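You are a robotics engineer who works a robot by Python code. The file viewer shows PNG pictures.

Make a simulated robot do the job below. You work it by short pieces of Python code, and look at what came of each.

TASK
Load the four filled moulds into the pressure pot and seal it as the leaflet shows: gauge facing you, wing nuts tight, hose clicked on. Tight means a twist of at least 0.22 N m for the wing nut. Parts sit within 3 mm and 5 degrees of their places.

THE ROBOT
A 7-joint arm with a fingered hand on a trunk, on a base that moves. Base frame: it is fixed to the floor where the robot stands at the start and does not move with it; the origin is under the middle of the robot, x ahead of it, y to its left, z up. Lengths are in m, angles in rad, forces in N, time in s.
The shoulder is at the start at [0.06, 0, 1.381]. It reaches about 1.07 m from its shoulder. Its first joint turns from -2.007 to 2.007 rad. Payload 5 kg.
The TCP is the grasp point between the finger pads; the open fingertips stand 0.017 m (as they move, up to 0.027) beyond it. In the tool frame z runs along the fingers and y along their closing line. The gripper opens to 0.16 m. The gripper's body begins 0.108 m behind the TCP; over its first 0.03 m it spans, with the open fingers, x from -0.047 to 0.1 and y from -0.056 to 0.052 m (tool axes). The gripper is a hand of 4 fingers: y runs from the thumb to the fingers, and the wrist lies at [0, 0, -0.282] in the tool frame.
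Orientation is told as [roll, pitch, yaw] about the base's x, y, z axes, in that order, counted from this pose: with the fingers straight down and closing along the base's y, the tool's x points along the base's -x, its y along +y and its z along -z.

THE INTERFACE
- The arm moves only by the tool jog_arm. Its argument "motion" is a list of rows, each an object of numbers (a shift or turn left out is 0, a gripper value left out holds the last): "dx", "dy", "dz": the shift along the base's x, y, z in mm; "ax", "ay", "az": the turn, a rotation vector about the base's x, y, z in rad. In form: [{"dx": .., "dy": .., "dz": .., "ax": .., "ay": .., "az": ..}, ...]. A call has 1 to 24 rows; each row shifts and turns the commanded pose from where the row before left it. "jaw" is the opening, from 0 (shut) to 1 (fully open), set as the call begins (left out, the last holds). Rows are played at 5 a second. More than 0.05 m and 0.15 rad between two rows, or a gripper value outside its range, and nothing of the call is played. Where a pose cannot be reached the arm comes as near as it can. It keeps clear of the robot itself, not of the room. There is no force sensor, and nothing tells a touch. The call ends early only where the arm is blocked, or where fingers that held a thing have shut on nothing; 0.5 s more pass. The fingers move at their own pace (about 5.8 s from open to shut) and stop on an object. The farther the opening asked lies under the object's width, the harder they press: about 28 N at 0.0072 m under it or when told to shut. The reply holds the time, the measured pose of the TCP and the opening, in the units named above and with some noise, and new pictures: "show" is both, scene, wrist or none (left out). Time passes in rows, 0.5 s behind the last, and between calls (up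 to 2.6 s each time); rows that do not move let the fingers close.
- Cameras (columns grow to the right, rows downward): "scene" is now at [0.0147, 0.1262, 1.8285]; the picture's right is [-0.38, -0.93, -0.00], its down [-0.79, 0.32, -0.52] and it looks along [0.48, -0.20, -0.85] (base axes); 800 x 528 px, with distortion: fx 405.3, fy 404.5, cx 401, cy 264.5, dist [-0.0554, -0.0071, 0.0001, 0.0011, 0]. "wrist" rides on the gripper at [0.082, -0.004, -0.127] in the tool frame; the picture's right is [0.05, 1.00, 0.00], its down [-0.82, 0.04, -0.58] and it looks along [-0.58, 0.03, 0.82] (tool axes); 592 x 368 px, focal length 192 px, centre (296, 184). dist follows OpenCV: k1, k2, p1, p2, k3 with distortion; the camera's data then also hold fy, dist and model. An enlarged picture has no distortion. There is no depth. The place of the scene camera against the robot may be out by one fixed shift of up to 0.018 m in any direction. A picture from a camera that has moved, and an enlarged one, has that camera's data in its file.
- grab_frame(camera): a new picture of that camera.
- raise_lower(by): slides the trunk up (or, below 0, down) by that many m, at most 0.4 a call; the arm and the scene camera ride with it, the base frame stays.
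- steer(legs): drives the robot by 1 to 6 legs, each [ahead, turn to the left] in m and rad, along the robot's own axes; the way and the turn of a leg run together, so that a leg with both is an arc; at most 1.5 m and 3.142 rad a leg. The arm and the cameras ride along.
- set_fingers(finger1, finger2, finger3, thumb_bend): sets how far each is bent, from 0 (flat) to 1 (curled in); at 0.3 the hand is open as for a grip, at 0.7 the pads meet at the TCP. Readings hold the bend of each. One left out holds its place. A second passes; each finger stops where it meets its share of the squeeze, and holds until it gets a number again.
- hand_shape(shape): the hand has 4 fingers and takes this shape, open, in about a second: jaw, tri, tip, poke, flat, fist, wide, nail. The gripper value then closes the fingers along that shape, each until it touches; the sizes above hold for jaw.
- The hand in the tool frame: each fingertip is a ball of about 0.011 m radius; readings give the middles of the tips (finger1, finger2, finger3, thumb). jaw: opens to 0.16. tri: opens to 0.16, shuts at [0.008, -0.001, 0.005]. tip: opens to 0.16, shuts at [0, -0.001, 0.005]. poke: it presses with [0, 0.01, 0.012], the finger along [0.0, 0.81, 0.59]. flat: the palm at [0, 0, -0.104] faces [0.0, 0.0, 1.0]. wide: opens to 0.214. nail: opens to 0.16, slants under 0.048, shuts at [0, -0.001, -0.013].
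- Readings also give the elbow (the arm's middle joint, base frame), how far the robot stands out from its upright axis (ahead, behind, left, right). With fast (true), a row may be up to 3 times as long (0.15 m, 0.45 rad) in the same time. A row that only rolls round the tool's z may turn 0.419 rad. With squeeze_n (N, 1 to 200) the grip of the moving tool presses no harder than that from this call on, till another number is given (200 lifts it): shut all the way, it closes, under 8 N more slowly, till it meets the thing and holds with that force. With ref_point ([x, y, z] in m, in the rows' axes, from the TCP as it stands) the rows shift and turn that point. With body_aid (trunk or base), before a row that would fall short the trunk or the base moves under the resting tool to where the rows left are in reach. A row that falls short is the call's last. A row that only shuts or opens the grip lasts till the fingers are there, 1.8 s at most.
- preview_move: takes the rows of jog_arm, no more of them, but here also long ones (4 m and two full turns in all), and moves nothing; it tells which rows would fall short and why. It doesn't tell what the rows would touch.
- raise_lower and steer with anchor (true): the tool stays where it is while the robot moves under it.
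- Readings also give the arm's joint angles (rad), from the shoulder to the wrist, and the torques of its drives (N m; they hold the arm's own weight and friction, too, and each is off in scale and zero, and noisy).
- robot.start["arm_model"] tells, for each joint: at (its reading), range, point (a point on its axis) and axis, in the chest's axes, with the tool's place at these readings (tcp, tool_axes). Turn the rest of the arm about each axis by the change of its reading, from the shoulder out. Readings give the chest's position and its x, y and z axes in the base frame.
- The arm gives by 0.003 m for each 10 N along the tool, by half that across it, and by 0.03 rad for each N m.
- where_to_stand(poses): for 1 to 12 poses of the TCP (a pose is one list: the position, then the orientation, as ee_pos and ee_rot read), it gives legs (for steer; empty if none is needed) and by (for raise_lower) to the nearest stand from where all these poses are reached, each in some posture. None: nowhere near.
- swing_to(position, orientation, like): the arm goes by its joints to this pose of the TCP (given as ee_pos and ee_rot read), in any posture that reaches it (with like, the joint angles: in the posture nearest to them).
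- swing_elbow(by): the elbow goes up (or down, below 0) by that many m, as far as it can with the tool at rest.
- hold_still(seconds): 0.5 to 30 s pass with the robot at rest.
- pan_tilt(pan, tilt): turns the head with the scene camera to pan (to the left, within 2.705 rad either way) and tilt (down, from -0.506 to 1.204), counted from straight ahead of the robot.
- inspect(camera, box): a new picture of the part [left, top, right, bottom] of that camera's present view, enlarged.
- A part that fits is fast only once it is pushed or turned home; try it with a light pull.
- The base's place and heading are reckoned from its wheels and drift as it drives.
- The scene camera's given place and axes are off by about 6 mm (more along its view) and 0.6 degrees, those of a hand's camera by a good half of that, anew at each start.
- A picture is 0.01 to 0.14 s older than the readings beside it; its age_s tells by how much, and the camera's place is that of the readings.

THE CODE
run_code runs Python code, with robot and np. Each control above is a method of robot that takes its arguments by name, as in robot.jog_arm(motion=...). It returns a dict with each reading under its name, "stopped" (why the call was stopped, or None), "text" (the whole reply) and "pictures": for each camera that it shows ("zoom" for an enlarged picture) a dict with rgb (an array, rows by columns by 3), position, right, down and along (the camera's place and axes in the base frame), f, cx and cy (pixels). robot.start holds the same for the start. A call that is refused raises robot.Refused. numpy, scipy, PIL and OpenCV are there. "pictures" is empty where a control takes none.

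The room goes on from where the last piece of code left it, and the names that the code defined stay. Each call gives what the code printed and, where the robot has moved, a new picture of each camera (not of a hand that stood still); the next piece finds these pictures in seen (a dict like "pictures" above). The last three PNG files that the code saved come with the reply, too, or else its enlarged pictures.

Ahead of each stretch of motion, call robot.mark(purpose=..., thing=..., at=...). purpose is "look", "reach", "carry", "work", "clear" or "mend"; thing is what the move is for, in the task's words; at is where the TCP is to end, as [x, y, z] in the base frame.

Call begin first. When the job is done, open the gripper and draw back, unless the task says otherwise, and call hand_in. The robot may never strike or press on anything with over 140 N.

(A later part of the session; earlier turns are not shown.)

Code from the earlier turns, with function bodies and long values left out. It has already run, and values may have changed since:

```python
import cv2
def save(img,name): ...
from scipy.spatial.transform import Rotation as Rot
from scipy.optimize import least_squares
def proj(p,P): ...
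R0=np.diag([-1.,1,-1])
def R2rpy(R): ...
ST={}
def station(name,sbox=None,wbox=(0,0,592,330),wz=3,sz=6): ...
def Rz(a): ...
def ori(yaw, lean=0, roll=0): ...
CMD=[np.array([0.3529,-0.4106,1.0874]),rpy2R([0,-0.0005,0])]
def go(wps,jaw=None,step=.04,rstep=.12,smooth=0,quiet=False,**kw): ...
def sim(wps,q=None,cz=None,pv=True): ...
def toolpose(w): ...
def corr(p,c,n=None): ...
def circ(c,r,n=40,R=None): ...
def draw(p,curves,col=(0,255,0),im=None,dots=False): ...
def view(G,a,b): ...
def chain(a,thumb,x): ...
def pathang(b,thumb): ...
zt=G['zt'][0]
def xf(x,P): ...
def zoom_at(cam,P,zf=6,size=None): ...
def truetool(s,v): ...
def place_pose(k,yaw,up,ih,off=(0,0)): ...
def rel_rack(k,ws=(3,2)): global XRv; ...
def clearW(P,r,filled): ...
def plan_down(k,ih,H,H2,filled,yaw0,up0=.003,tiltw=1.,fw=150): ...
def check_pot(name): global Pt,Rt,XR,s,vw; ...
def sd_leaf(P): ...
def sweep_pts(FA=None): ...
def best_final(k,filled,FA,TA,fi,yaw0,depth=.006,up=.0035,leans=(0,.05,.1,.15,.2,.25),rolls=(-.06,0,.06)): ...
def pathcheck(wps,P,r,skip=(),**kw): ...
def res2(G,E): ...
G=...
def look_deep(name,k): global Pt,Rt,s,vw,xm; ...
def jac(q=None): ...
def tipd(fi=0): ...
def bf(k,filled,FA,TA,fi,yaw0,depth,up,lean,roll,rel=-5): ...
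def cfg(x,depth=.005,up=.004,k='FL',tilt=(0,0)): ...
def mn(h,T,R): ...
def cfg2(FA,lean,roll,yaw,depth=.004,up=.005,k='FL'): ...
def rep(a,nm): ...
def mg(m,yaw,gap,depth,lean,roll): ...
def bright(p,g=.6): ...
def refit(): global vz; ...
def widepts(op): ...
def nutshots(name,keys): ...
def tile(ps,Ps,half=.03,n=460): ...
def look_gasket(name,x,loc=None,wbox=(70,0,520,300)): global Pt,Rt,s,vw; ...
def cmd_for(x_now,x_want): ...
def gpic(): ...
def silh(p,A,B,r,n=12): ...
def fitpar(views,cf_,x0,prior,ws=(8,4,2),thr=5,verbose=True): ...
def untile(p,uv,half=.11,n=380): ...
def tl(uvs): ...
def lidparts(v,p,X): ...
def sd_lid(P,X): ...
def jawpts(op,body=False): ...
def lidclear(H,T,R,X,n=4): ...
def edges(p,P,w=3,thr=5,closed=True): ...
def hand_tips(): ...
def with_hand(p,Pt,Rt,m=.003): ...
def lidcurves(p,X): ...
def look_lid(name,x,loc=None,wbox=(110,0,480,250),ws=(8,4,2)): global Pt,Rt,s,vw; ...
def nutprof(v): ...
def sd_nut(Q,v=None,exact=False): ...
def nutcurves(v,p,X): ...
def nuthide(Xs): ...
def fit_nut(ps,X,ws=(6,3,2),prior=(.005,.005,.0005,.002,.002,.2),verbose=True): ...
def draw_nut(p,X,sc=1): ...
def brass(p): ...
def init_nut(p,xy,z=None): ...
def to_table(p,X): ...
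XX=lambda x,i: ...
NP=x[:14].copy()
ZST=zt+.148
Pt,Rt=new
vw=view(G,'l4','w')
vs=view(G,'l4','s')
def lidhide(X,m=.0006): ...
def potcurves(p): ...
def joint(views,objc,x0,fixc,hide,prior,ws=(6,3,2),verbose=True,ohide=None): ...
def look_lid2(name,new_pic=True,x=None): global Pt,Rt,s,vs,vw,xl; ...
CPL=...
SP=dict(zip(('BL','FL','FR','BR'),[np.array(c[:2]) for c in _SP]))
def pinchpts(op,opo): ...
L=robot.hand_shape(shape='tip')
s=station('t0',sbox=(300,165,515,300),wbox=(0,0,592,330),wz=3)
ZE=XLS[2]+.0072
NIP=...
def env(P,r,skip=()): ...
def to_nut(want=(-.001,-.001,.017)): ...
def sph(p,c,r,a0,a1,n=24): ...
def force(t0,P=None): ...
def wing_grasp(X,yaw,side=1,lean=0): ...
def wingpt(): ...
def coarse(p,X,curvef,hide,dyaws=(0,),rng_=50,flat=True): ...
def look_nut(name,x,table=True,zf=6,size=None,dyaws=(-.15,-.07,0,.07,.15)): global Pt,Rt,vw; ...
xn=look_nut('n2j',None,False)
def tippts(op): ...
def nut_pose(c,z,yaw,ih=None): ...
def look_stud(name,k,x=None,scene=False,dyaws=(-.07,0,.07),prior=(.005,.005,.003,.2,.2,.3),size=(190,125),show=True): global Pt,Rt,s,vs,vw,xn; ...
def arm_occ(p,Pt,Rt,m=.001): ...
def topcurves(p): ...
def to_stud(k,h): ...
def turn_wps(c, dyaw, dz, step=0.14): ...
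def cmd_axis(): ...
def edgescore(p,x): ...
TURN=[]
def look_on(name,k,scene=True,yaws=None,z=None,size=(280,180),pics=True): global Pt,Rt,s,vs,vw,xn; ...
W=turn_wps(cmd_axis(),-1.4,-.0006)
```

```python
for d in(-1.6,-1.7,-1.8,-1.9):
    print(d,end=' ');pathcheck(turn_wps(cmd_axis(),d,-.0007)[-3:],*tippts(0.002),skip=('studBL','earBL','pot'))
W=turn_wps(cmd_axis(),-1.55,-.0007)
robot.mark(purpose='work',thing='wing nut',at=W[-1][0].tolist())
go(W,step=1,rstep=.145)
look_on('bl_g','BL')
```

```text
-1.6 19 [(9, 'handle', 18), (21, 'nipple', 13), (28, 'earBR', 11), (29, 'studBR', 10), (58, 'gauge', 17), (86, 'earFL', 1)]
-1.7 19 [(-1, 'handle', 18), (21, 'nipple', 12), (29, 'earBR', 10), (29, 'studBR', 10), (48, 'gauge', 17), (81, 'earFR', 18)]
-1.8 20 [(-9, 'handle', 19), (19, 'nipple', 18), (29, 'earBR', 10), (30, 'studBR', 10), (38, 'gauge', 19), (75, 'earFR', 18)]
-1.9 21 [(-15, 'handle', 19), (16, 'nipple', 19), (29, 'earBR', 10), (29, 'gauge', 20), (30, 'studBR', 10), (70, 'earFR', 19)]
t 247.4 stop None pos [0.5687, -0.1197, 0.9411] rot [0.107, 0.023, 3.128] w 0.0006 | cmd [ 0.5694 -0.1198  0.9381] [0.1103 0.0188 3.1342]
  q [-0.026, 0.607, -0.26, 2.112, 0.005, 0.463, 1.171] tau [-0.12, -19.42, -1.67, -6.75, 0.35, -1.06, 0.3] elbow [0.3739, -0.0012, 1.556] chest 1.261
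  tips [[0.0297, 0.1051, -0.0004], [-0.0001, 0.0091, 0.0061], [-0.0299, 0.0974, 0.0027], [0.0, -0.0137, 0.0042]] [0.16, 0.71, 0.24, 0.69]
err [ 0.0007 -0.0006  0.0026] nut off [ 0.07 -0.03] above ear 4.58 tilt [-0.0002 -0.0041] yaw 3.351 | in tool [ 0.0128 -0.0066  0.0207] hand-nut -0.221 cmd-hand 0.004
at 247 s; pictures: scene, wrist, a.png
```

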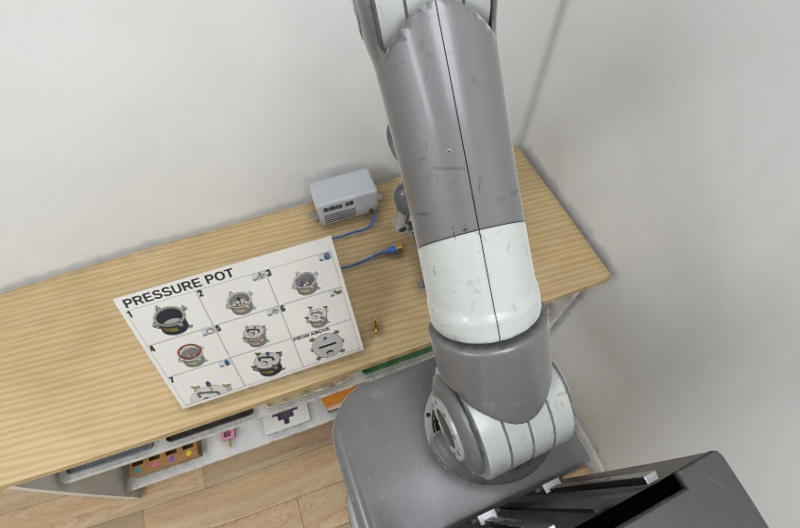

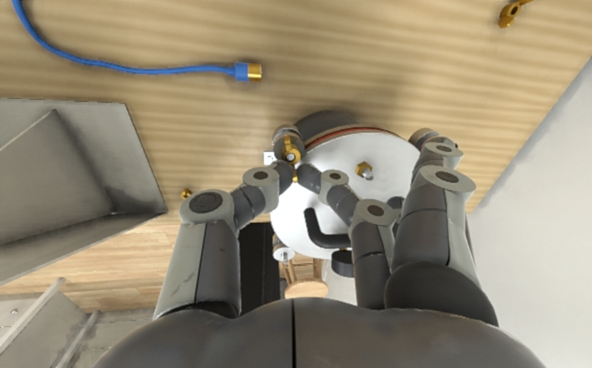

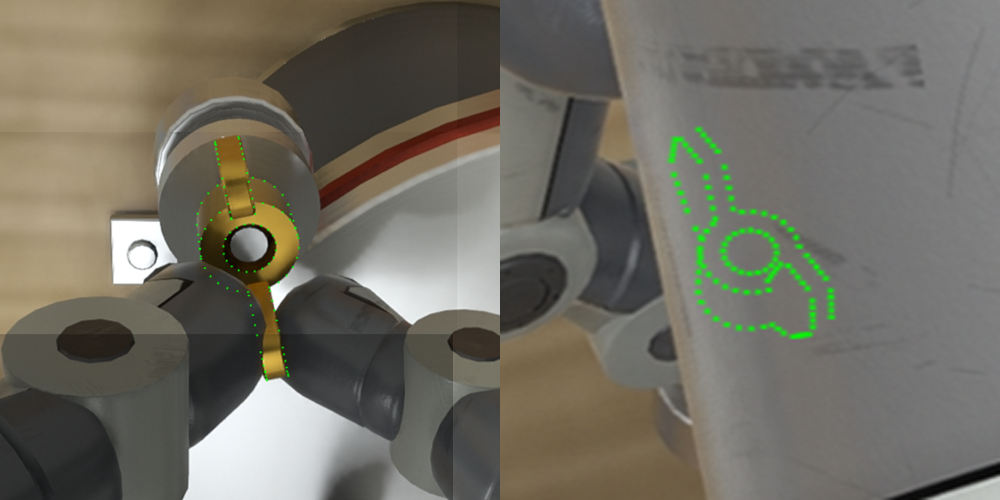

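```python
names=['bl_c','bl_d','bl_e','bl_f','bl_g']
save(tile([ST[n]['v'] for n in names],[[*SP['BL'],ZST]]*5,.011,380),'a.png')
```

```text
at 247 s; pictures: a.png
```

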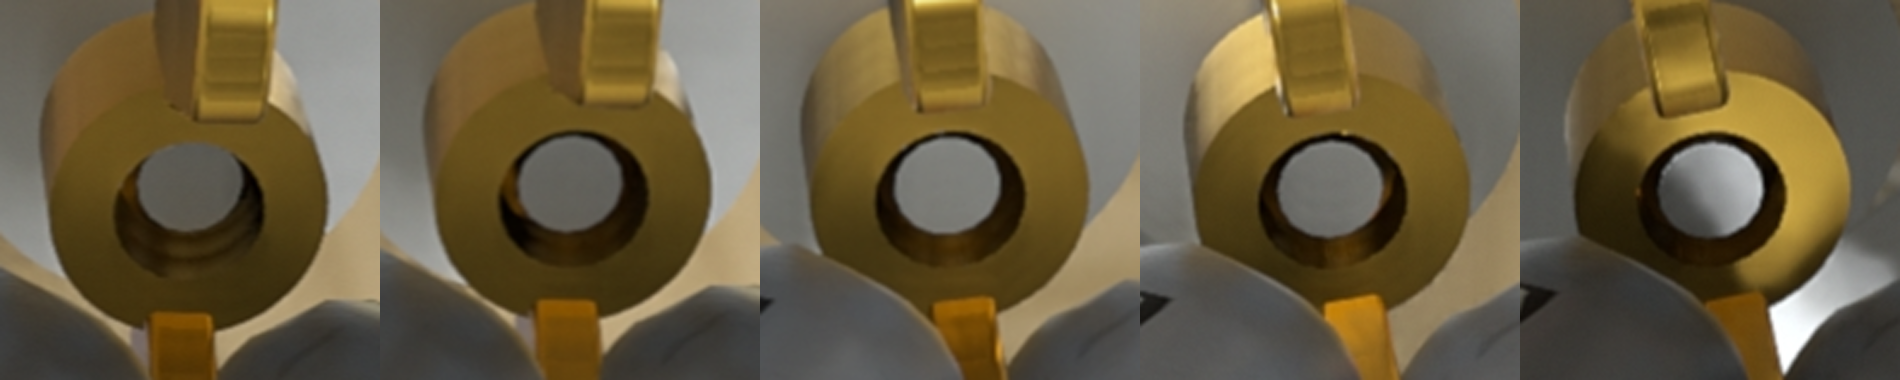

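```python
def stud_depth(p,k,x,verbose=False):
    # nut top minus stud top, from the two concentric circles (free radii)
    p={a:b for a,b in p.items() if a!='hide'};c=np.array(SP[k]);v=np.array([0,0,x[2]+NP[1]-ZST,.003,NP[2],NP[0]])
    cur=lambda v:[circ([*(c+v[:2]),ZST],v[3],40),circ([*(c+v[:2]),ZST+v[2]],v[4],48),circ([*(c+v[:2]),ZST+v[2]],v[5],64)]
    for w in(4,3,2):
        E=[edges(p,P,w,8) for P in cur(v)];X=np.r_[c,ZST+v[2]-NP[1],0,0,x[5]]
        E=[(ok&(~nuthide([X])(p,P+[0,0,.0005]) if i else True),U,N) for i,((ok,U,N),P) in enumerate(zip(E,cur(v)))]
        f=lambda v:np.r_[np.concatenate([((proj(p,P)-U)*N).sum(1)[ok] for P,(ok,U,N) in zip(cur(v),E)])/.4,(v[3:]-[.003,NP[2],NP[0]])/.0001]
        sol=least_squares(f,v,loss='cauchy',x_scale=.001);v=sol.x
    if verbose: print((v*1000).round(2),[e[0].sum() for e in E],(np.sqrt(np.diag(np.linalg.pinv(sol.jac.T@sol.jac)))[2]*1000).round(2))
    return v[2]
for n in names: print(n,ST[n]['xn'][5].round(2),end=' ');stud_depth(ST[n]['v'],'BL',ST[n]['xn'],True)
for op in(0,.017,.04,.06,.1,.16): b=.7-op/.4;print(op,np.round(pathang(b,False),2),np.round(pathang(b,True),2))
print([k for k in robot.grab_frame(camera='wrist')])
```

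```text
bl_c 1.16 [ 0.31 -0.4   3.43  2.67  4.29  7.95] [np.int64(26), np.int64(36), np.int64(33)] 0.08
bl_d 1.17 [-0.11 -0.33  1.99  3.01  4.28  7.95] [np.int64(40), np.int64(43), np.int64(36)] 0.04
bl_e -0.06 [-0.26 -0.12  1.82  3.05  4.29  8.  ] [np.int64(40), np.int64(40), np.int64(26)] 0.04
bl_f -1.41 [0.02 0.01 1.54 3.04 4.26 7.96] [np.int64(40), np.int64(41), np.int64(38)] 0.04
bl_g 3.35 [-0.04 -0.03  1.2   3.05  4.25  7.98] [np.int64(40), np.int64(38), np.int64(37)] 0.04
0 [-10.84  36.08  24.54] [-14.47  52.35   0.  ]
0.017 [-16.68  38.64  26.27] [-20.88  55.86   0.  ]
0.04 [-23.68  40.5   27.54] [-28.49  58.37   0.  ]
0.06 [-28.86  40.64  27.63] [-34.03  58.42   0.  ]
0.1 [-36.4   36.8   25.02] [-41.65  52.65   0.  ]
0.16 [-34.4  14.4   9. ] [-34.7   9.6  13.7]
['stopped', 'text', 'taken', 'pictures']
at 247 s; pictures: none, as the robot has not moved
```

```python
PITCH=.00125
def ftip(op): return chain(pathang(.7-op/.4,False),False,0)[-1]
def ttip(op): return chain(pathang(.7-op/.4,True),True,0)[-1]
print(ftip(0),ftip(.04),ttip(0),ttip(.04))
def spin_pose(k,a,zb,R,op,err,rho=.019,h=.022):
    return np.r_[np.array(SP[k])+rho*np.array([np.cos(a),np.sin(a)]),zb+h]-R@ftip(op)-err,R
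f0=Pt+Rt@np.array(L['fingertips'][1]);a0=np.arctan2(*(f0[:2]-SP['BL'])[::-1]);zb=ZST+.0012-.0099
print('finger now',a0,np.linalg.norm(f0[:2]-SP['BL']),f0[2]-zb)
Ph,rh=tippts(.04)
for k in SP:
  for roll in(.05,):
    out=[]
    for yaw in np.arange(1.4,-4.7,-.2):
        R=ori(yaw,0,roll);c=min(env(Ph@R.T+spin_pose(k,a,ZE,R,.04,np.zeros(3))[0],rh,('stud'+k,'ear'+k,'pot'))[0] for a in np.arange(0,6.28,.5));out.append('%.1f:%d%s'%(yaw,c[0],c[1][:3]))
    print(k,roll,' '.join(out))
R=ori(0,0,.05);print('thumb bottom above ear',(spin_pose('BL',0,ZE,R,.04,np.zeros(3))[0]+R@ttip(.04))[2]-.012-ZE)
```

```text
[0.    0.011 0.006] [0.    0.031 0.006] [ 0.    -0.013  0.004] [ 0.    -0.033  0.004]
finger now -2.341771295197817 0.01924008331781317 0.016153105761155806
BL 0.05 1.4:-15han 1.2:-17han 1.0:-4han 0.8:10han 0.6:23han 0.4:13nip 0.2:1nip 0.0:-9nip -0.2:-9nip -0.4:-9nip -0.6:-8nip -0.8:-16han -1.0:-17han -1.2:-16han -1.4:-18han -1.6:-13han -1.8:1han -2.0:14han -2.2:26nip -2.4:14nip -2.6:3nip -2.8:0nip -3.0:5nip -3.2:0nip -3.4:-10han -3.6:-15han -3.8:-16han -4.0:-15han -4.2:-18han -4.4:-11han -4.6:-17han
FL 0.05 1.4:-17han 1.2:-16han 1.0:-19han 0.8:-16han 0.6:-18gau 0.4:-21gau 0.2:-19gau 0.0:-21gau -0.2:-17gau -0.4:-6gau -0.6:6gau -0.8:13han -1.0:0han -1.2:-13han -1.4:-16han -1.6:-16han -1.8:-17han -2.0:-12han -2.2:-19gau -2.4:-17gau -2.6:-17gau -2.8:-18gau -3.0:-16gau -3.2:-19gau -3.4:-16gau -3.6:-19gau -3.8:-9gau -4.0:3gau -4.2:15gau -4.4:10han -4.6:-3han
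FR 0.05 1.4:-2han 1.2:12han 1.0:14gau 0.8:3gau 0.6:-9gau 0.4:-19gau 0.2:-16gau 0.0:-19gau -0.2:-17gau -0.4:-18gau -0.6:-17gau -0.8:-19gau -1.0:-18gau -1.2:-12gau -1.4:-17han -1.6:-15han -1.8:-15han -2.0:-13han -2.2:1han -2.4:14han -2.6:6gau -2.8:-7gau -3.0:-16gau -3.2:-21gau -3.4:-21gau -3.6:-21gau -3.8:-17gau -4.0:-16han -4.2:-18han -4.4:-16han -4.6:-19han
BR 0.05 1.4:-17han 1.2:-12han 1.0:-14han 0.8:-17han 0.6:-16han 0.4:-15han 0.2:-10han 0.0:0nip -0.2:5nip -0.4:0nip -0.6:2nip -0.8:13nip -1.0:27han -1.2:15han -1.4:2han -1.6:-13han -1.8:-16han -2.0:-16han -2.2:-18han -2.4:-16han -2.6:-8nip -2.8:-9nip -3.0:-9nip -3.2:-9nip -3.4:2nip -3.6:14nip -3.8:24han -4.0:11han -4.2:-3han -4.4:-14han -4.6:-16han
thumb bottom above ear 0.008798833683069995
at 247 s; pictures: none, as the robot has not moved
```

```python
from functools import lru_cache
@lru_cache(None)
def tipc(opmm): return tippts(opmm/1000)
def spin_plan(k,total,yaw0,yaw1,zb,err,op1=.036,da=(0,0,.1,.2,.3,.4),rate=.5,ydelay=0,roll=.05,lean=0,op0=.0,check=True,tail=(.35,.2)):
    f0=CMD[0]+err+CMD[1]@ftip(op0);a=np.arctan2(*(f0[:2]-SP[k])[::-1]);r0=np.linalg.norm(f0[:2]-SP[k]);h0=f0[2]-zb;a0=a
    rest=total-sum(da)-sum(tail);n=max(0,int(np.ceil(rest/rate)));D=list(da)+[rest/max(n,1)]*n+list(tail);W=[];ny=max(5,int(np.ceil(abs(yaw1-yaw0)/.13)));best={};tn=[]
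    T0=Rz(-yaw0)@CMD[1];tv=Rot.from_matrix(ori(0,lean,roll)@T0.T).as_rotvec()
    for i,d in enumerate(D):
        a-=d;f=np.clip((i+1-ydelay)/ny,0,1);g=min(1,(i+1)/4);op=min(op1,op0+.0056*(i+1));R=Rz(yaw0+(yaw1-yaw0)*f)@Rot.from_rotvec(tv*f).as_matrix()@T0
        z=zb-(a0-a)/2/np.pi*PITCH;W.append(spin_pose(k,a,z,R,op,err,r0+(.019-r0)*g,h0+(.022-h0)*np.clip(i/3,0,1)))
        if check and i<32:
            Ph,rh=tipc(round(op*1000))
            for c,kk in env(Ph@R.T+W[-1][0]+err,rh,('stud'+k,)):
                if kk not in best or c<best[kk][0]: best[kk]=(c,kk,i)
            t=W[-1][0]+err+R@ttip(op)-np.r_[SP[k],z];tn.append(round(float(min(sd_nut((Rz(-(a-.67))@t)[None],exact=True))[0]-.012)*1000))
    if check: print(len(W),sorted(best.values())[:5],'thumb-nut',tn)
    return W
err=np.array([.0007,-.0006,.0018])
for yd in(0,2,4,6): W=spin_plan('BL',2*np.pi,-3.149,-2.25,zb,err,ydelay=yd)
```

```text
18 [(7, 'earBL', 0), (9, 'pot', 0), (14, 'nipple', 4), (25, 'handle', 0), (35, 'studBR', 1)] thumb-nut [3, 9, 14, 21, 31, 42, 51, 55, 55, 48, 36, 20, 12, 18, 27, 34, 34, 35]
18 [(6, 'earBL', 0), (7, 'nipple', 5), (9, 'pot', 0), (15, 'handle', 0), (38, 'studBR', 0)] thumb-nut [0, 5, 14, 20, 28, 39, 48, 54, 55, 48, 36, 20, 12, 18, 27, 34, 34, 35]
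18 [(6, 'earBL', 0), (8, 'nipple', 5), (9, 'pot', 0), (12, 'handle', 3), (38, 'studBR', 0)] thumb-nut [0, 5, 12, 21, 26, 36, 45, 52, 57, 50, 36, 20, 12, 18, 27, 34, 34, 35]
18 [(6, 'earBL', 0), (9, 'handle', 4), (9, 'pot', 0), (11, 'nipple', 7), (38, 'studBR', 0)] thumb-nut [0, 5, 12, 21, 26, 33, 42, 49, 55, 53, 44, 24, 12, 18, 27, 34, 34, 35]
at 247 s; pictures: none, as the robot has not moved
```

```python
W=spin_plan('BL',2*np.pi,-3.149,-2.25,zb,err,check=False)
robot.mark(purpose='work',thing='wing nut',at=W[-1][0].tolist())
go(W,jaw=.036/.16,step=1,rstep=.149)
look_on('bl_h','BL',scene=False,z=zb-.00125);print(stud_depth(vw,'BL',xn,True))
f0=Pt+Rt@np.array(L['fingertips'][1]);print('finger',np.arctan2(*(f0[:2]-SP['BL'])[::-1]),np.linalg.norm(f0[:2]-SP['BL']),f0[2]-xn[2])
```

```text
t 251.4 stop None pos [0.5479, -0.1123, 0.9417] rot [0.05, 0.0, -2.254] w 0.0384 | cmd [ 0.5477 -0.1119  0.9431] [ 0.05  0.   -2.25]
  q [0.291, 0.552, 0.051, 2.183, -0.234, 0.421, 0.447] tau [-0.46, -20.37, 4.34, -3.59, 0.49, 0.18, 0.14] elbow [0.3487, -0.0671, 1.5665] chest 1.2614
  tips [[0.0293, 0.1243, -0.0144], [-0.0004, 0.0313, 0.0071], [-0.0305, 0.1246, -0.0147], [0.0004, -0.0313, 0.0043]] [0.02, 0.59, 0.02, 0.6]
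err [ 0.0024 -0.0001 -0.    ] nut off [-0.12 -0.15] above ear 3.88 tilt [-0.0177  0.011 ] yaw -2.939 | in tool [0.018  0.0273 0.0252] hand-nut 0.684 cmd-hand 0.005
[-0.02 -0.06  0.55  3.05  4.32  8.04] [np.int64(40), np.int64(48), np.int64(51)] 0.03
0.000549911475847656
finger -2.091951192910143 0.018451069231352507 0.018664590254296454
at 252 s; pictures: scene, wrist, a.png
```

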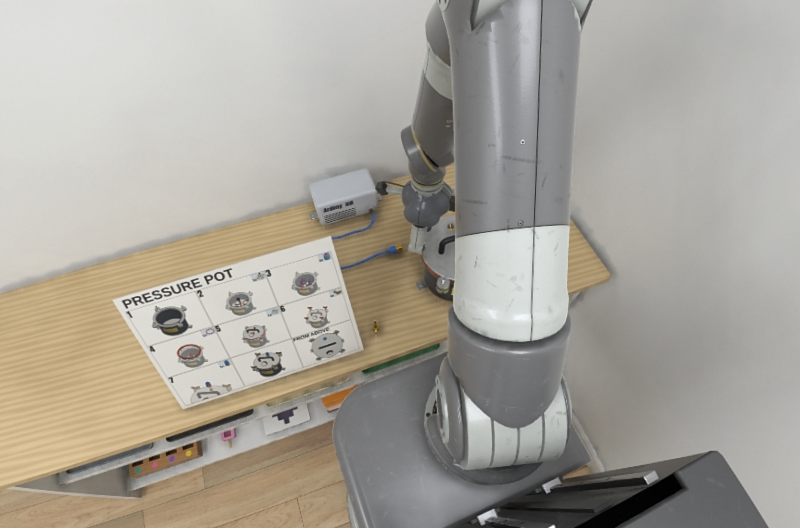

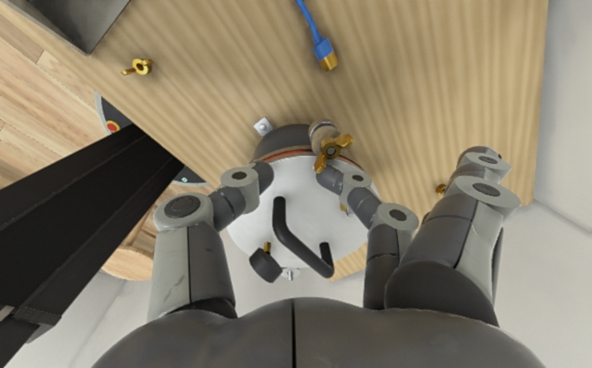

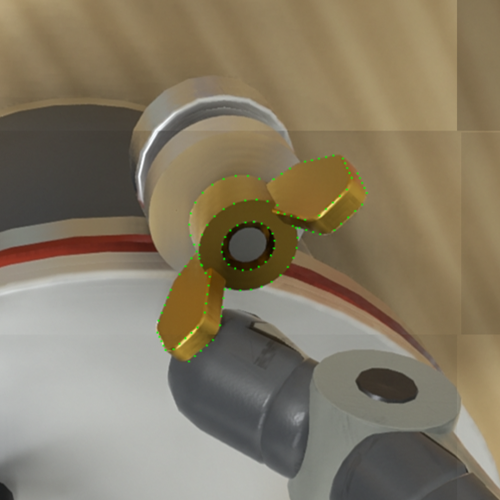

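```python
def depth2zb(d): return ZST+d-.0099
def finger_at(k):
    f0=Pt+Rt@np.array(L['fingertips'][1]);print('finger a %.2f rho %.4f h %.4f'%(np.arctan2(*(f0[:2]-SP[k])[::-1]),np.linalg.norm(f0[:2]-SP[k]),f0[2]-zb))
zb=depth2zb(.00055);err=np.array([.0015,-.0003,.0003])
W=spin_plan('BL',2*np.pi,-2.25,-2.25,zb,err,op0=.036,da=(.2,.35),check=False)
robot.mark(purpose='work',thing='wing nut',at=W[-1][0].tolist())
go(W,step=1,rstep=.149)
look_on('bl_i','BL',scene=False,z=zb-.00125);zb=depth2zb(stud_depth(vw,'BL',xn,True));finger_at('BL')
```

```text
t 255.6 stop None pos [0.5467, -0.1141, 0.9444] rot [0.05, 0.0, -2.253] w 0.0375 | cmd [ 0.5472 -0.1124  0.9439] [ 0.05  0.   -2.25]
  q [0.305, 0.546, 0.065, 2.185, -0.253, 0.426, 0.457] tau [-0.42, -20.22, 4.35, -3.84, 0.55, 0.11, 0.23] elbow [0.3464, -0.0717, 1.5706] chest 1.2612
  tips [[0.0293, 0.1243, -0.0144], [0.0003, 0.0295, 0.0059], [-0.0305, 0.1246, -0.0147], [0.0004, -0.0313, 0.0043]] [0.02, 0.61, 0.02, 0.6]
err [ 0.0021 -0.0005 -0.0001] nut off [-0.16 -0.54] above ear 1.73 tilt [-0.0109  0.0055] yaw -2.901 | in tool [0.0188 0.0272 0.0283] hand-nut 0.643 cmd-hand 0.008
[-0.04  0.01 -0.67  3.02  4.29  7.96] [np.int64(40), np.int64(34), np.int64(50)] 0.03
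finger a -2.19 rho 0.0188 h 0.0219
at 256 s; pictures: scene, wrist, a.png
```

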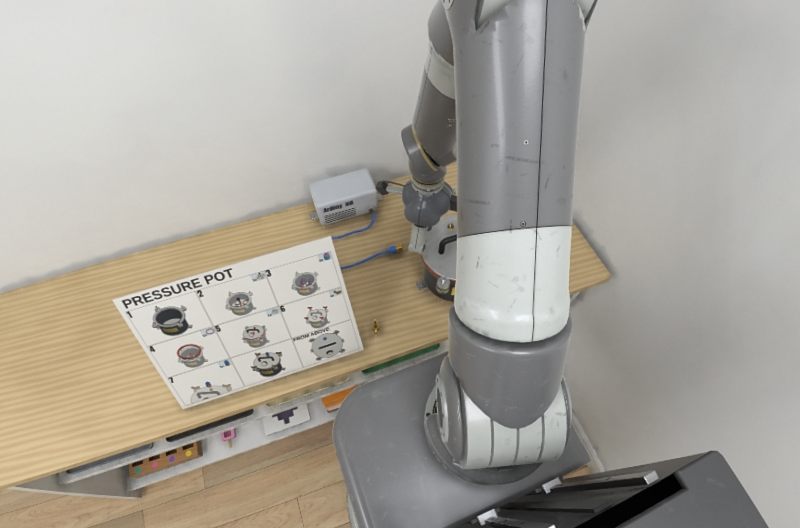

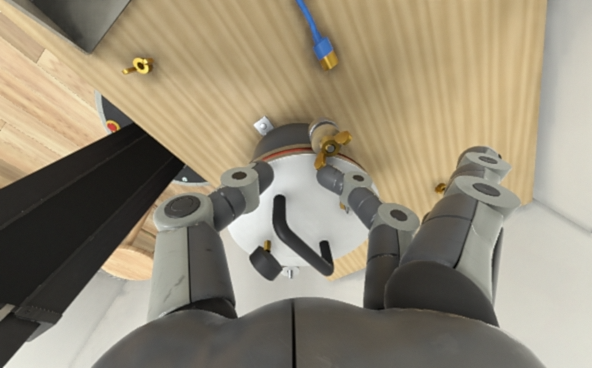

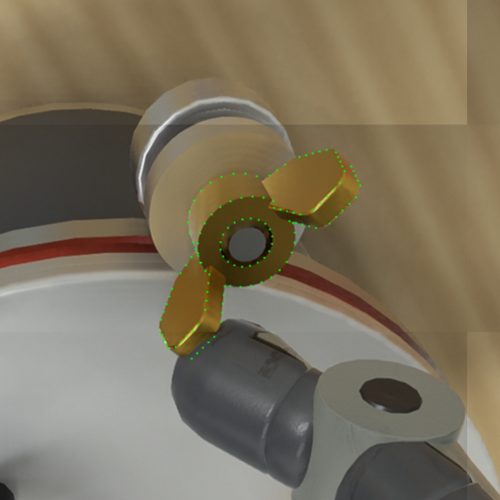

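```python
err=np.array([.0018,-.0004,.0005])
W=spin_plan('BL',3*np.pi,-2.25,-2.25,zb,err,op0=.036,da=(.2,.35),check=False)
robot.mark(purpose='work',thing='wing nut',at=W[-1][0].tolist())
go(W,step=1,rstep=.149)
look_on('bl_j','BL',scene=False,z=zb-.0019);zb=depth2zb(stud_depth(vw,'BL',np.r_[xn[:2],zb-.0019,xn[3:]],True));finger_at('BL')
```

```text
t 260.5 stop None pos [0.5695, -0.0811, 0.9421] rot [0.051, 0.001, -2.256] w 0.036 | cmd [ 0.5707 -0.0827  0.9419] [ 0.05  0.   -2.25]
  q [0.206, 0.572, 0.044, 2.136, -0.237, 0.454, 0.51] tau [0.53, -20.67, 2.35, -5.53, 0.05, -0.95, 0.29] elbow [0.3577, -0.0486, 1.565] chest 1.2595
  tips [[0.0293, 0.1243, -0.0144], [0.0003, 0.0266, 0.0059], [-0.0305, 0.1246, -0.0147], [0.0004, -0.0313, 0.0043]] [0.02, 0.62, 0.02, 0.6]
err [0.0015 0.0009 0.0022] nut off [-0.08 -0.04] above ear 0.76 tilt [0.0048 0.002 ] yaw -3.090 | in tool [-0.0199  0.0291  0.0295] hand-nut 0.836 cmd-hand 0.004
[-0.04 -0.13 -2.56  3.    4.26  7.97] [np.int64(0), np.int64(0), np.int64(14)] 3.12
finger a 1.07 rho 0.0203 h 0.0237
at 261 s; pictures: scene, wrist, a.png
```

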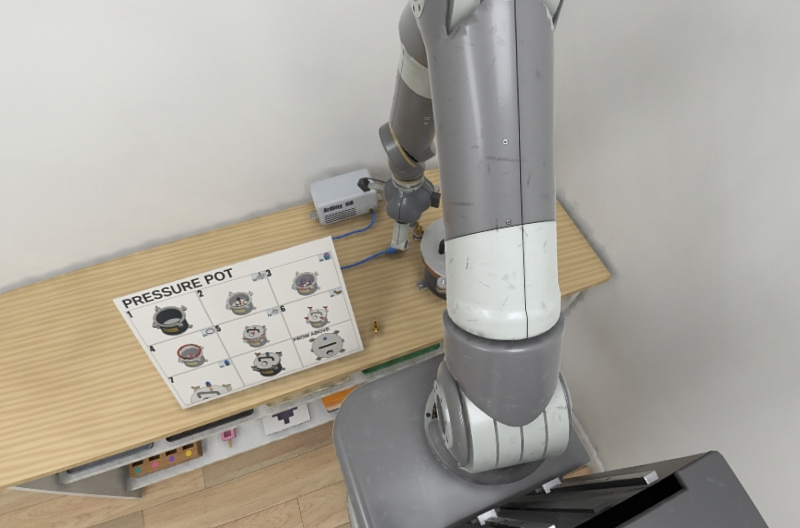

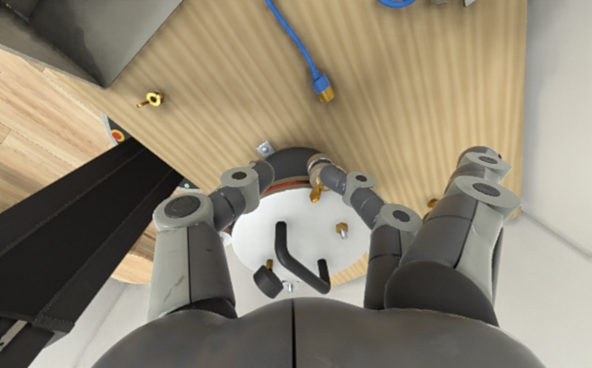

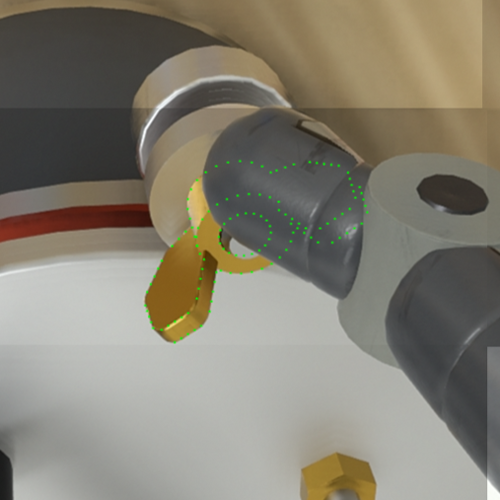

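```python
z=zoom_at('scene',[*SP['BL'],ZE]);x=np.r_[SP['BL'],ZE+.0006,0,0,xn[5]]
f0=Pt+Rt@np.array(L['fingertips'][1])
def sph(p,c,r):
    d=c-p['position'];d/=np.linalg.norm(d);u=np.cross(d,[0,0,1]);u/=np.linalg.norm(u);v=np.cross(d,u);a=np.linspace(0,6.28,30);return c+r*(np.cos(a)[:,None]*u+np.sin(a)[:,None]*v)
ims=[]
for p in(z,vw):
    q=draw_nut(p,x);q['rgb']=draw(q,[sph(p,f0,.01)],(255,0,0),dots=True);ims+= [q]
save(tile([z]+ims,[[*SP['BL'],ZE+.015]]*3,.04,600),'a.png')
```

```text
at 261 s; pictures: a.png
```

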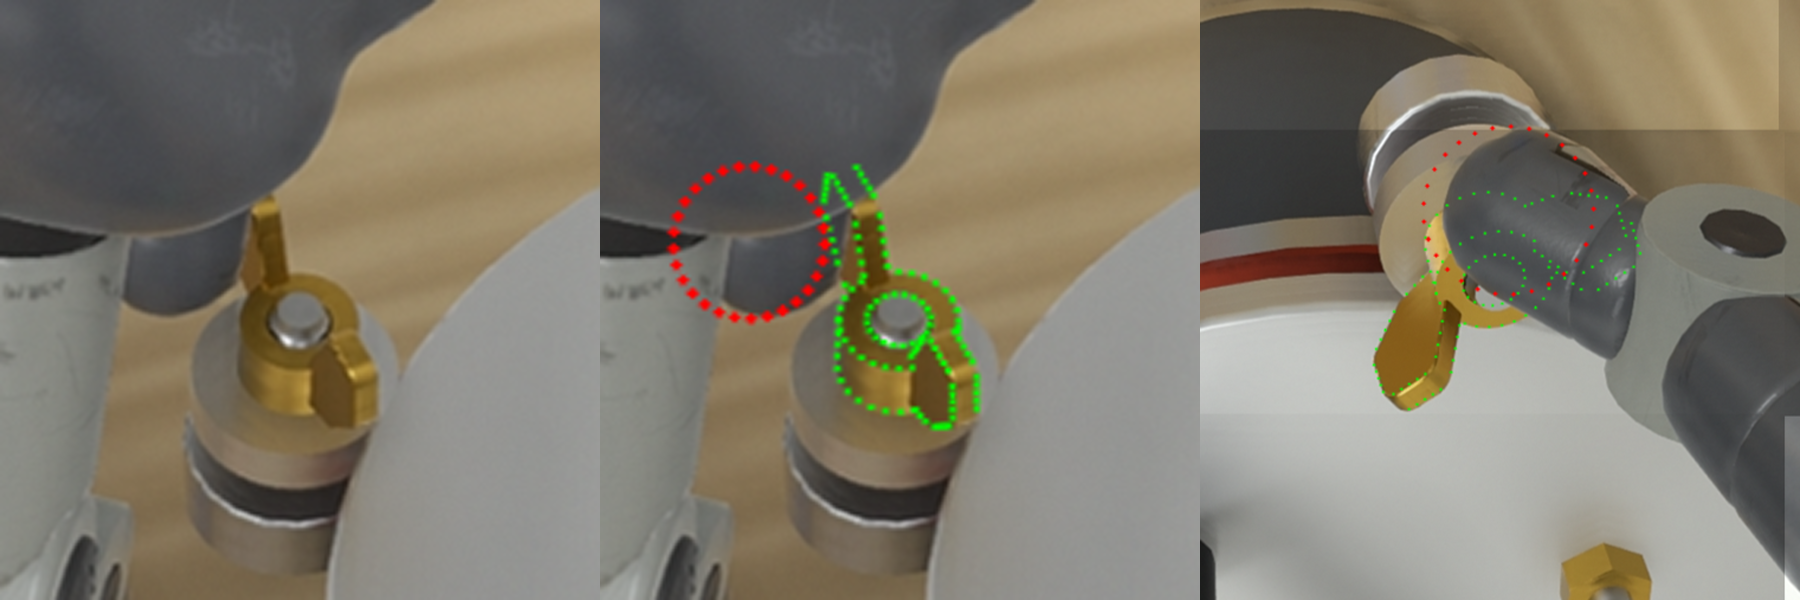

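```python
zb=depth2zb(-.00256)
W=spin_plan('BL',1.7,-2.25,-2.25,zb,np.array([.0016,0,.0012]),op0=.036,da=(.2,.35),check=False)
robot.mark(purpose='work',thing='wing nut',at=W[-1][0].tolist())
go(W,step=1,rstep=.149)
look_on('bl_k','BL',scene=True,z=zb-.0003);zb=depth2zb(stud_depth(vw,'BL',np.r_[xn[:2],zb-.0003,xn[3:]],True));finger_at('BL')
```

```text
t 262.8 stop None pos [0.5729, -0.1117, 0.9409] rot [0.05, 0.003, -2.253] w 0.0381 | cmd [ 0.5727 -0.1113  0.9408] [ 0.05  0.   -2.25]
  q [0.279, 0.59, 0.052, 2.107, -0.239, 0.466, 0.438] tau [-0.19, -22.06, 1.59, -4.58, 0.07, 0.09, 0.33] elbow [0.3608, -0.0648, 1.5611] chest 1.2602
  tips [[0.0293, 0.1243, -0.0144], [-0.0005, 0.0309, 0.0071], [-0.0305, 0.1246, -0.0147], [0.0004, -0.0313, 0.0043]] [0.02, 0.6, 0.02, 0.6]
err [ 0.0028 -0.0007  0.0001] nut off [ 0.08 -0.11] above ear 0.03 tilt [ 0.0025 -0.0104] yaw -1.336 | in tool [0.0016 0.0078 0.0262] hand-nut -0.917 cmd-hand 0.003
[ 0.05  0.06 -2.87  3.01  4.31  7.97] [np.int64(40), np.int64(41), np.int64(46)] 0.04
finger a -0.78 rho 0.0223 h 0.0200
at 263 s; pictures: scene, wrist, a.png
```

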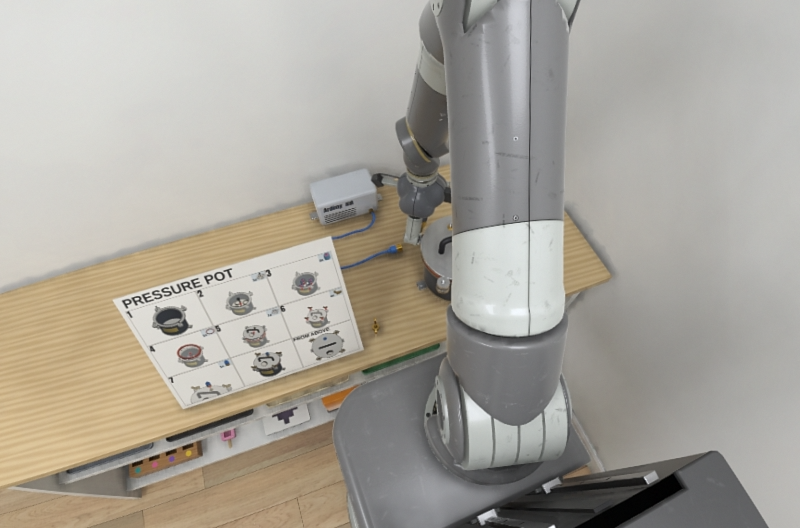

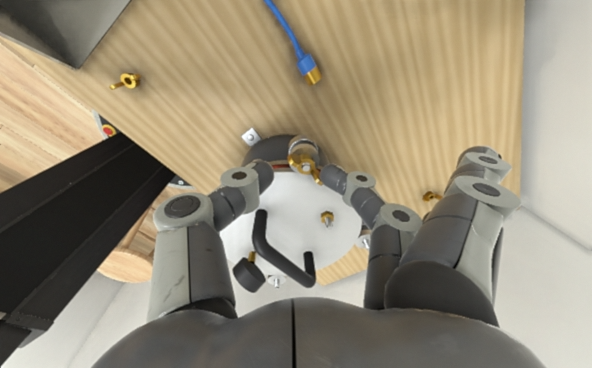

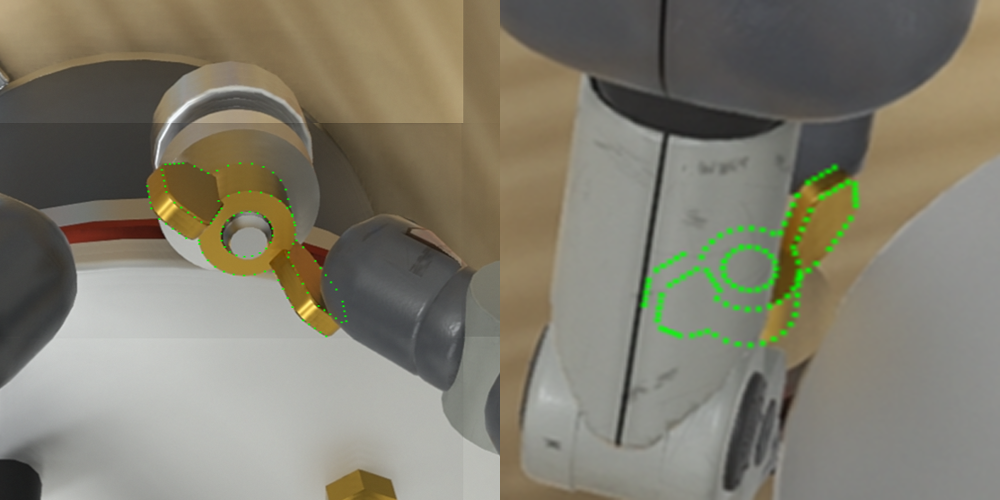

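```python
OP2=.016
def peg_pose(k,yaw,h,err,zb=ZE,tilt=None):
    R=ori(yaw) if tilt is None else tilt@ori(yaw);return np.r_[SP[k],zb+h]-R@[0,.0005,.006]-err,R
Ph,rh=tipc(16)
for k in SP:
  for h in(.0175,.037):
    out=[]
    for yaw in np.arange(1.6,-4.7,-.2):
        T,R=peg_pose(k,yaw,h,np.zeros(3));c=env(Ph@R.T+T,rh,('stud'+k,'ear'+k,'pot'))[0];out.append('%.1f:%d%s'%(yaw,c[0],c[1][:1]))
    print(k,h,' '.join(out))
for t in TURN: print(t['name'],round(t['yaw'],2),t['err'],t['tau'][6])
sim([peg_pose('BL',y,.037,np.zeros(3)) for y in(-2.25,-1,0,1.2)])
```

```text
BL 0.0175 1.6:-3h 1.4:4h 1.2:18h 1.0:32h 0.8:47h 0.6:45n 0.4:41n 0.2:36n 0.0:32n -0.2:30n -0.4:30n -0.6:30h -0.8:23h -1.0:17h -1.2:14h -1.4:16h -1.6:21h -1.8:29h -2.0:36h -2.2:44h -2.4:49n -2.6:35n -2.8:22n -3.0:13n -3.2:11n -3.4:-1h -3.6:-14h -3.8:-14h -4.0:-14h -4.2:-7h -4.4:-15h -4.6:-7h
BL 0.037 1.6:2h 1.4:10h 1.2:22h 1.0:37h 0.8:52h 0.6:52n 0.4:48n 0.2:45n 0.0:43n -0.2:42n -0.4:42n -0.6:37h -0.8:32h -1.0:28h -1.2:26h -1.4:27h -1.6:31h -1.8:36h -2.0:42h -2.2:47h -2.4:52h -2.6:42n -2.8:30n -3.0:22n -3.2:21n -3.4:5h -3.6:-11h -3.8:-11h -4.0:-1h -4.2:-11h -4.4:-12h -4.6:-2h
FL 0.0175 1.6:23h 1.4:17h 1.2:14h 1.0:15h 0.8:18g 0.6:12g 0.4:6g 0.2:4g 0.0:7g -0.2:12g -0.4:18g -0.6:25g -0.8:31g -1.0:36g -1.2:22h -1.4:8h -1.6:-1h -1.8:-9h -2.0:-16h -2.2:-11h -2.4:-8h -2.6:-16h -2.8:-16h -3.0:1g -3.2:-8g -3.4:-6g -3.6:8g -3.8:25g -4.0:34g -4.2:40g -4.4:33h -4.6:26h
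FL 0.037 1.6:31h 1.4:27h 1.2:25h 1.0:26h 0.8:25g 0.6:20g 0.4:17g 0.2:16g 0.0:17g -0.2:20g -0.4:24g -0.6:29g -0.8:33g -1.0:37g -1.2:26h -1.4:13h -1.6:4h -1.8:-4h -2.0:-14h -2.2:-7h -2.4:-3h -2.6:-14h -2.8:-7h -3.0:4g -3.2:-3g -3.4:-1g -3.6:13g -3.8:30g -4.0:36g -4.2:40g -4.4:39h -4.6:33h
FR 0.0175 1.6:19h 1.4:26h 1.2:34h 1.0:40g 0.8:35g 0.6:24g 0.4:7g 0.2:-7g 0.0:-9g -0.2:2g -0.4:-16h -0.6:-16h -0.8:-9h -1.0:-10h -1.2:-16h -1.4:-8h -1.6:-1h -1.8:9h -2.0:23h -2.2:37g -2.4:31g -2.6:25g -2.8:18g -3.0:12g -3.2:7g -3.4:4g -3.6:7g -3.8:13g -4.0:19g -4.2:15h -4.4:14h -4.6:17h
FR 0.037 1.6:29h 1.4:34h 1.2:40h 1.0:41g 0.8:37g 0.6:29g 0.4:13g 0.2:-2g 0.0:-3g -0.2:4g -0.4:-7h -0.6:-13h -0.8:-3h -1.0:-7h -1.2:-14h -1.4:-3h -1.6:4h -1.8:14h -2.0:27h -2.2:38g -2.4:34g -2.6:29g -2.8:25g -3.0:21g -3.2:17g -3.4:16g -3.6:17g -3.8:21g -4.0:26g -4.2:26h -4.4:25h -4.6:27h
BR 0.0175 1.6:0h 1.4:-7h 1.2:-16h 1.0:-7h 0.8:-13h 0.6:-14h 0.4:-15h 0.2:0h 0.0:11n -0.2:13n -0.4:22n -0.6:35n -0.8:50n -1.0:44h -1.2:37h -1.4:29h -1.6:22h -1.8:16h -2.0:14h -2.2:17h -2.4:23h -2.6:30h -2.8:31n -3.0:31n -3.2:33n -3.4:37n -3.6:42n -3.8:46n -4.0:47h -4.2:32h -4.4:18h -4.6:4h
BR 0.037 1.6:5h 1.4:-2h 1.2:-12h 1.0:-10h 0.8:-2h 0.6:-11h 0.4:-10h 0.2:6h 0.0:20n -0.2:22n -0.4:30n -0.6:43n -0.8:53h -1.0:47h -1.2:42h -1.4:36h -1.6:31h -1.8:27h -2.0:26h -2.2:28h -2.4:32h -2.6:38h -2.8:42n -3.0:42n -3.2:43n -3.4:46n -3.6:49n -3.8:52n -4.0:52h -4.2:37h -4.4:22h -4.6:9h
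bl_e -0.2 [-0.0002 -0.0004  0.0027] 0.32
bl_f -1.6 [ 0.001  -0.0003  0.0026] 0.27
bl_g 3.13 [ 0.0007 -0.0006  0.0026] 0.3
bl_h -2.25 [ 0.0024 -0.0001 -0.    ] 0.14
bl_i -2.25 [ 0.0021 -0.0005 -0.0001] 0.23
bl_j -2.25 [0.0015 0.0009 0.0022] 0.29
bl_k -2.25 [ 0.0028 -0.0007  0.0001] 0.33
[ 0.5831 -0.1161  0.9582] q [ 0.32  0.59  0.08  2.03 -0.25  0.61  0.36] err 0.0000 elbow [ 0.356 -0.074  1.56 ]
[ 0.5831 -0.1167  0.9582] q [ 0.56  0.62  0.37  2.03 -0.58  0.65 -0.64] err 0.0000 elbow [ 0.343 -0.124  1.554]
[ 0.5835 -0.1169  0.9582] q [ 0.73  0.67  0.58  2.03 -0.81  0.72 -1.48] err 0.0000 elbow [ 0.333 -0.163  1.542]
[ 0.5839 -0.1166  0.9582] q [ 0.89  0.76  0.78  2.03 -1.05  0.82 -2.55] err 0.0000 elbow [ 0.322 -0.205  1.522]
every row is in reach
fingertips at the last pose, as now bent (base frame): [[0.458, -0.101, 0.973], [0.555, -0.106, 0.951], [0.478, -0.044, 0.973], [0.613, -0.129, 0.954]]
at 263 s; pictures: scene, wrist
```

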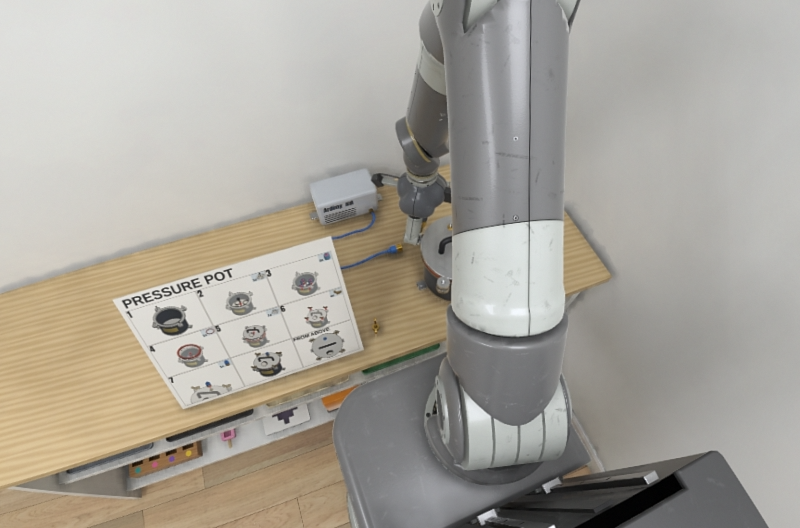

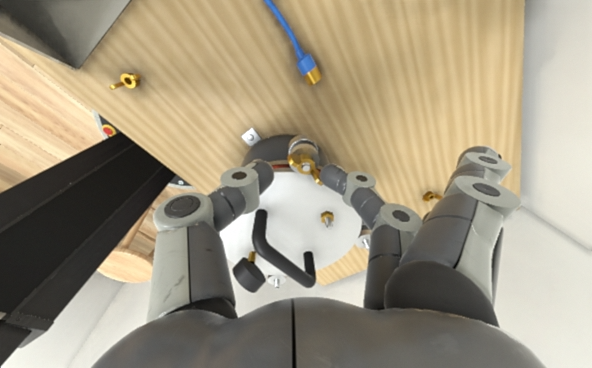

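```python
def roll_wps(T,y0,y1,step=.38,ease=True):
    d=abs(y1-y0);sg=np.sign(y1-y0)
    if ease and d>.9: n=int(np.ceil((d-.5)/step));D=[.2]+[(d-.5)/n]*n+[.2,.1]
    else: n=int(np.ceil(d/min(step,.2)));D=[d/n]*n
    return [(T,ori(y0+sg*c)) for c in np.cumsum(D)]
T,R=peg_pose('BL',-2.25,.037,np.array([0,-.002,.0015]))
robot.mark(purpose='reach',thing='wing nut',at=(T-[0,0,.0195]).tolist())
W=[(CMD[0]*.7+T*.3+[0,0,.003],ori(-2.2,0,.025)),(T,ori(-2.1))]+roll_wps(T,-2.1,1.2)
go(W,jaw=OP2/.16,step=1,rstep=.41,squeeze_n=200)
look_on('bl_l','BL',scene=True,z=zb);TAU7=L['joint torques'][6]
```

```text
t 265.8 stop None pos [0.5847, -0.1149, 0.9588] rot [-0.004, 0.004, 1.2] w 0.0167 | cmd [ 0.5831 -0.1141  0.9567] [0.  0.  1.2]
  q [0.894, 0.763, 0.785, 2.039, -1.077, 0.82, -2.531] tau [-0.39, -20.22, 13.17, -4.16, 0.34, -0.04, 0.21] elbow [0.3229, -0.2051, 1.5237] chest 1.2612
  tips [[0.0296, 0.1244, -0.0139], [-0.0002, 0.0175, 0.0057], [-0.0299, 0.1245, -0.0151], [0.0008, -0.0214, 0.003]] [0.02, 0.66, 0.02, 0.65]
err [ 0.0003 -0.0027  0.001 ] nut off [-0.18 -0.09] above ear 0.09 tilt [0.0149 0.0081] yaw 1.790 | in tool [-0.0001  0.0003  0.0424] hand-nut -0.593 cmd-hand 0.004
at 266 s; pictures: scene, wrist, a.png
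```

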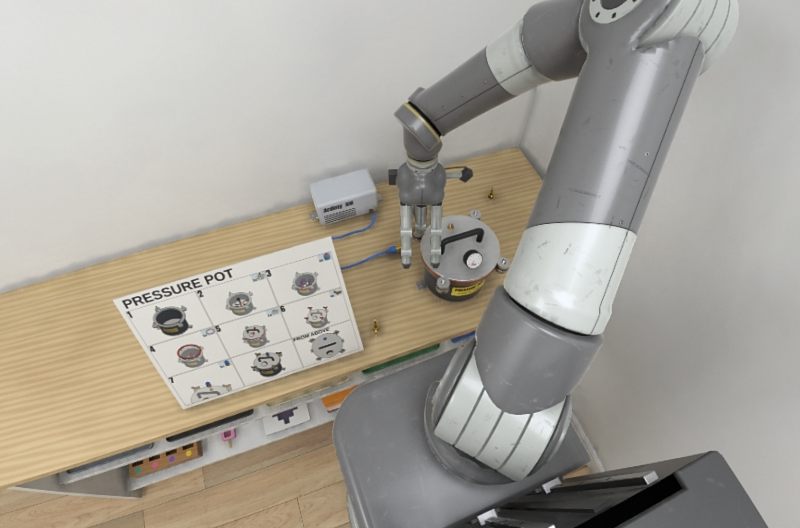

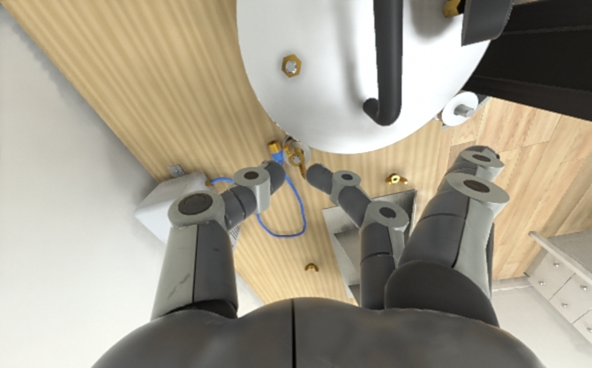

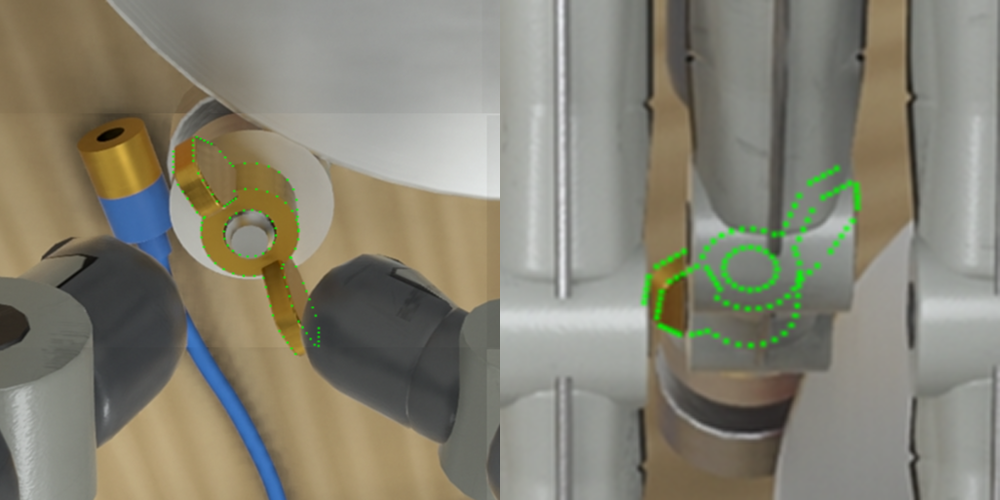

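```python
T=CMD[0]+[0,0,-.019]
robot.mark(purpose='work',thing='wing nut',at=T.tolist())
go([(T,ori(1.15),.007),(T+[0,-.001,0],ori(.3))],step=1,rstep=.145)
look_on('bl_m','BL',scene=True,z=zb)
```

```text
t 268.1 stop None pos [0.583, -0.1159, 0.9378] rot [-0.001, 0.003, 0.292] w 0.0139 | cmd [ 0.5831 -0.1151  0.9377] [0.  0.  0.3]
  q [0.759, 0.733, 0.606, 2.032, -0.918, 0.703, -1.688] tau [0.14, -21.88, 10.47, -3.9, 0.33, 0.1, 0.23] elbow [0.3427, -0.1762, 1.5276] chest 1.2612
  tips [[0.0296, 0.1244, -0.0139], [-0.0003, 0.0189, 0.0075], [-0.0299, 0.1245, -0.0151], [0.0002, -0.0208, 0.0052]] [0.02, 0.66, 0.02, 0.67]
err [-0.0009 -0.0019  0.0008] nut off [-0.37 -0.27] above ear 0.57 tilt [-0.0052  0.0051] yaw 1.186 | in tool [-0.001   0.      0.0227] hand-nut -0.898 cmd-hand 0.011
at 268 s; pictures: scene, wrist, a.png
```

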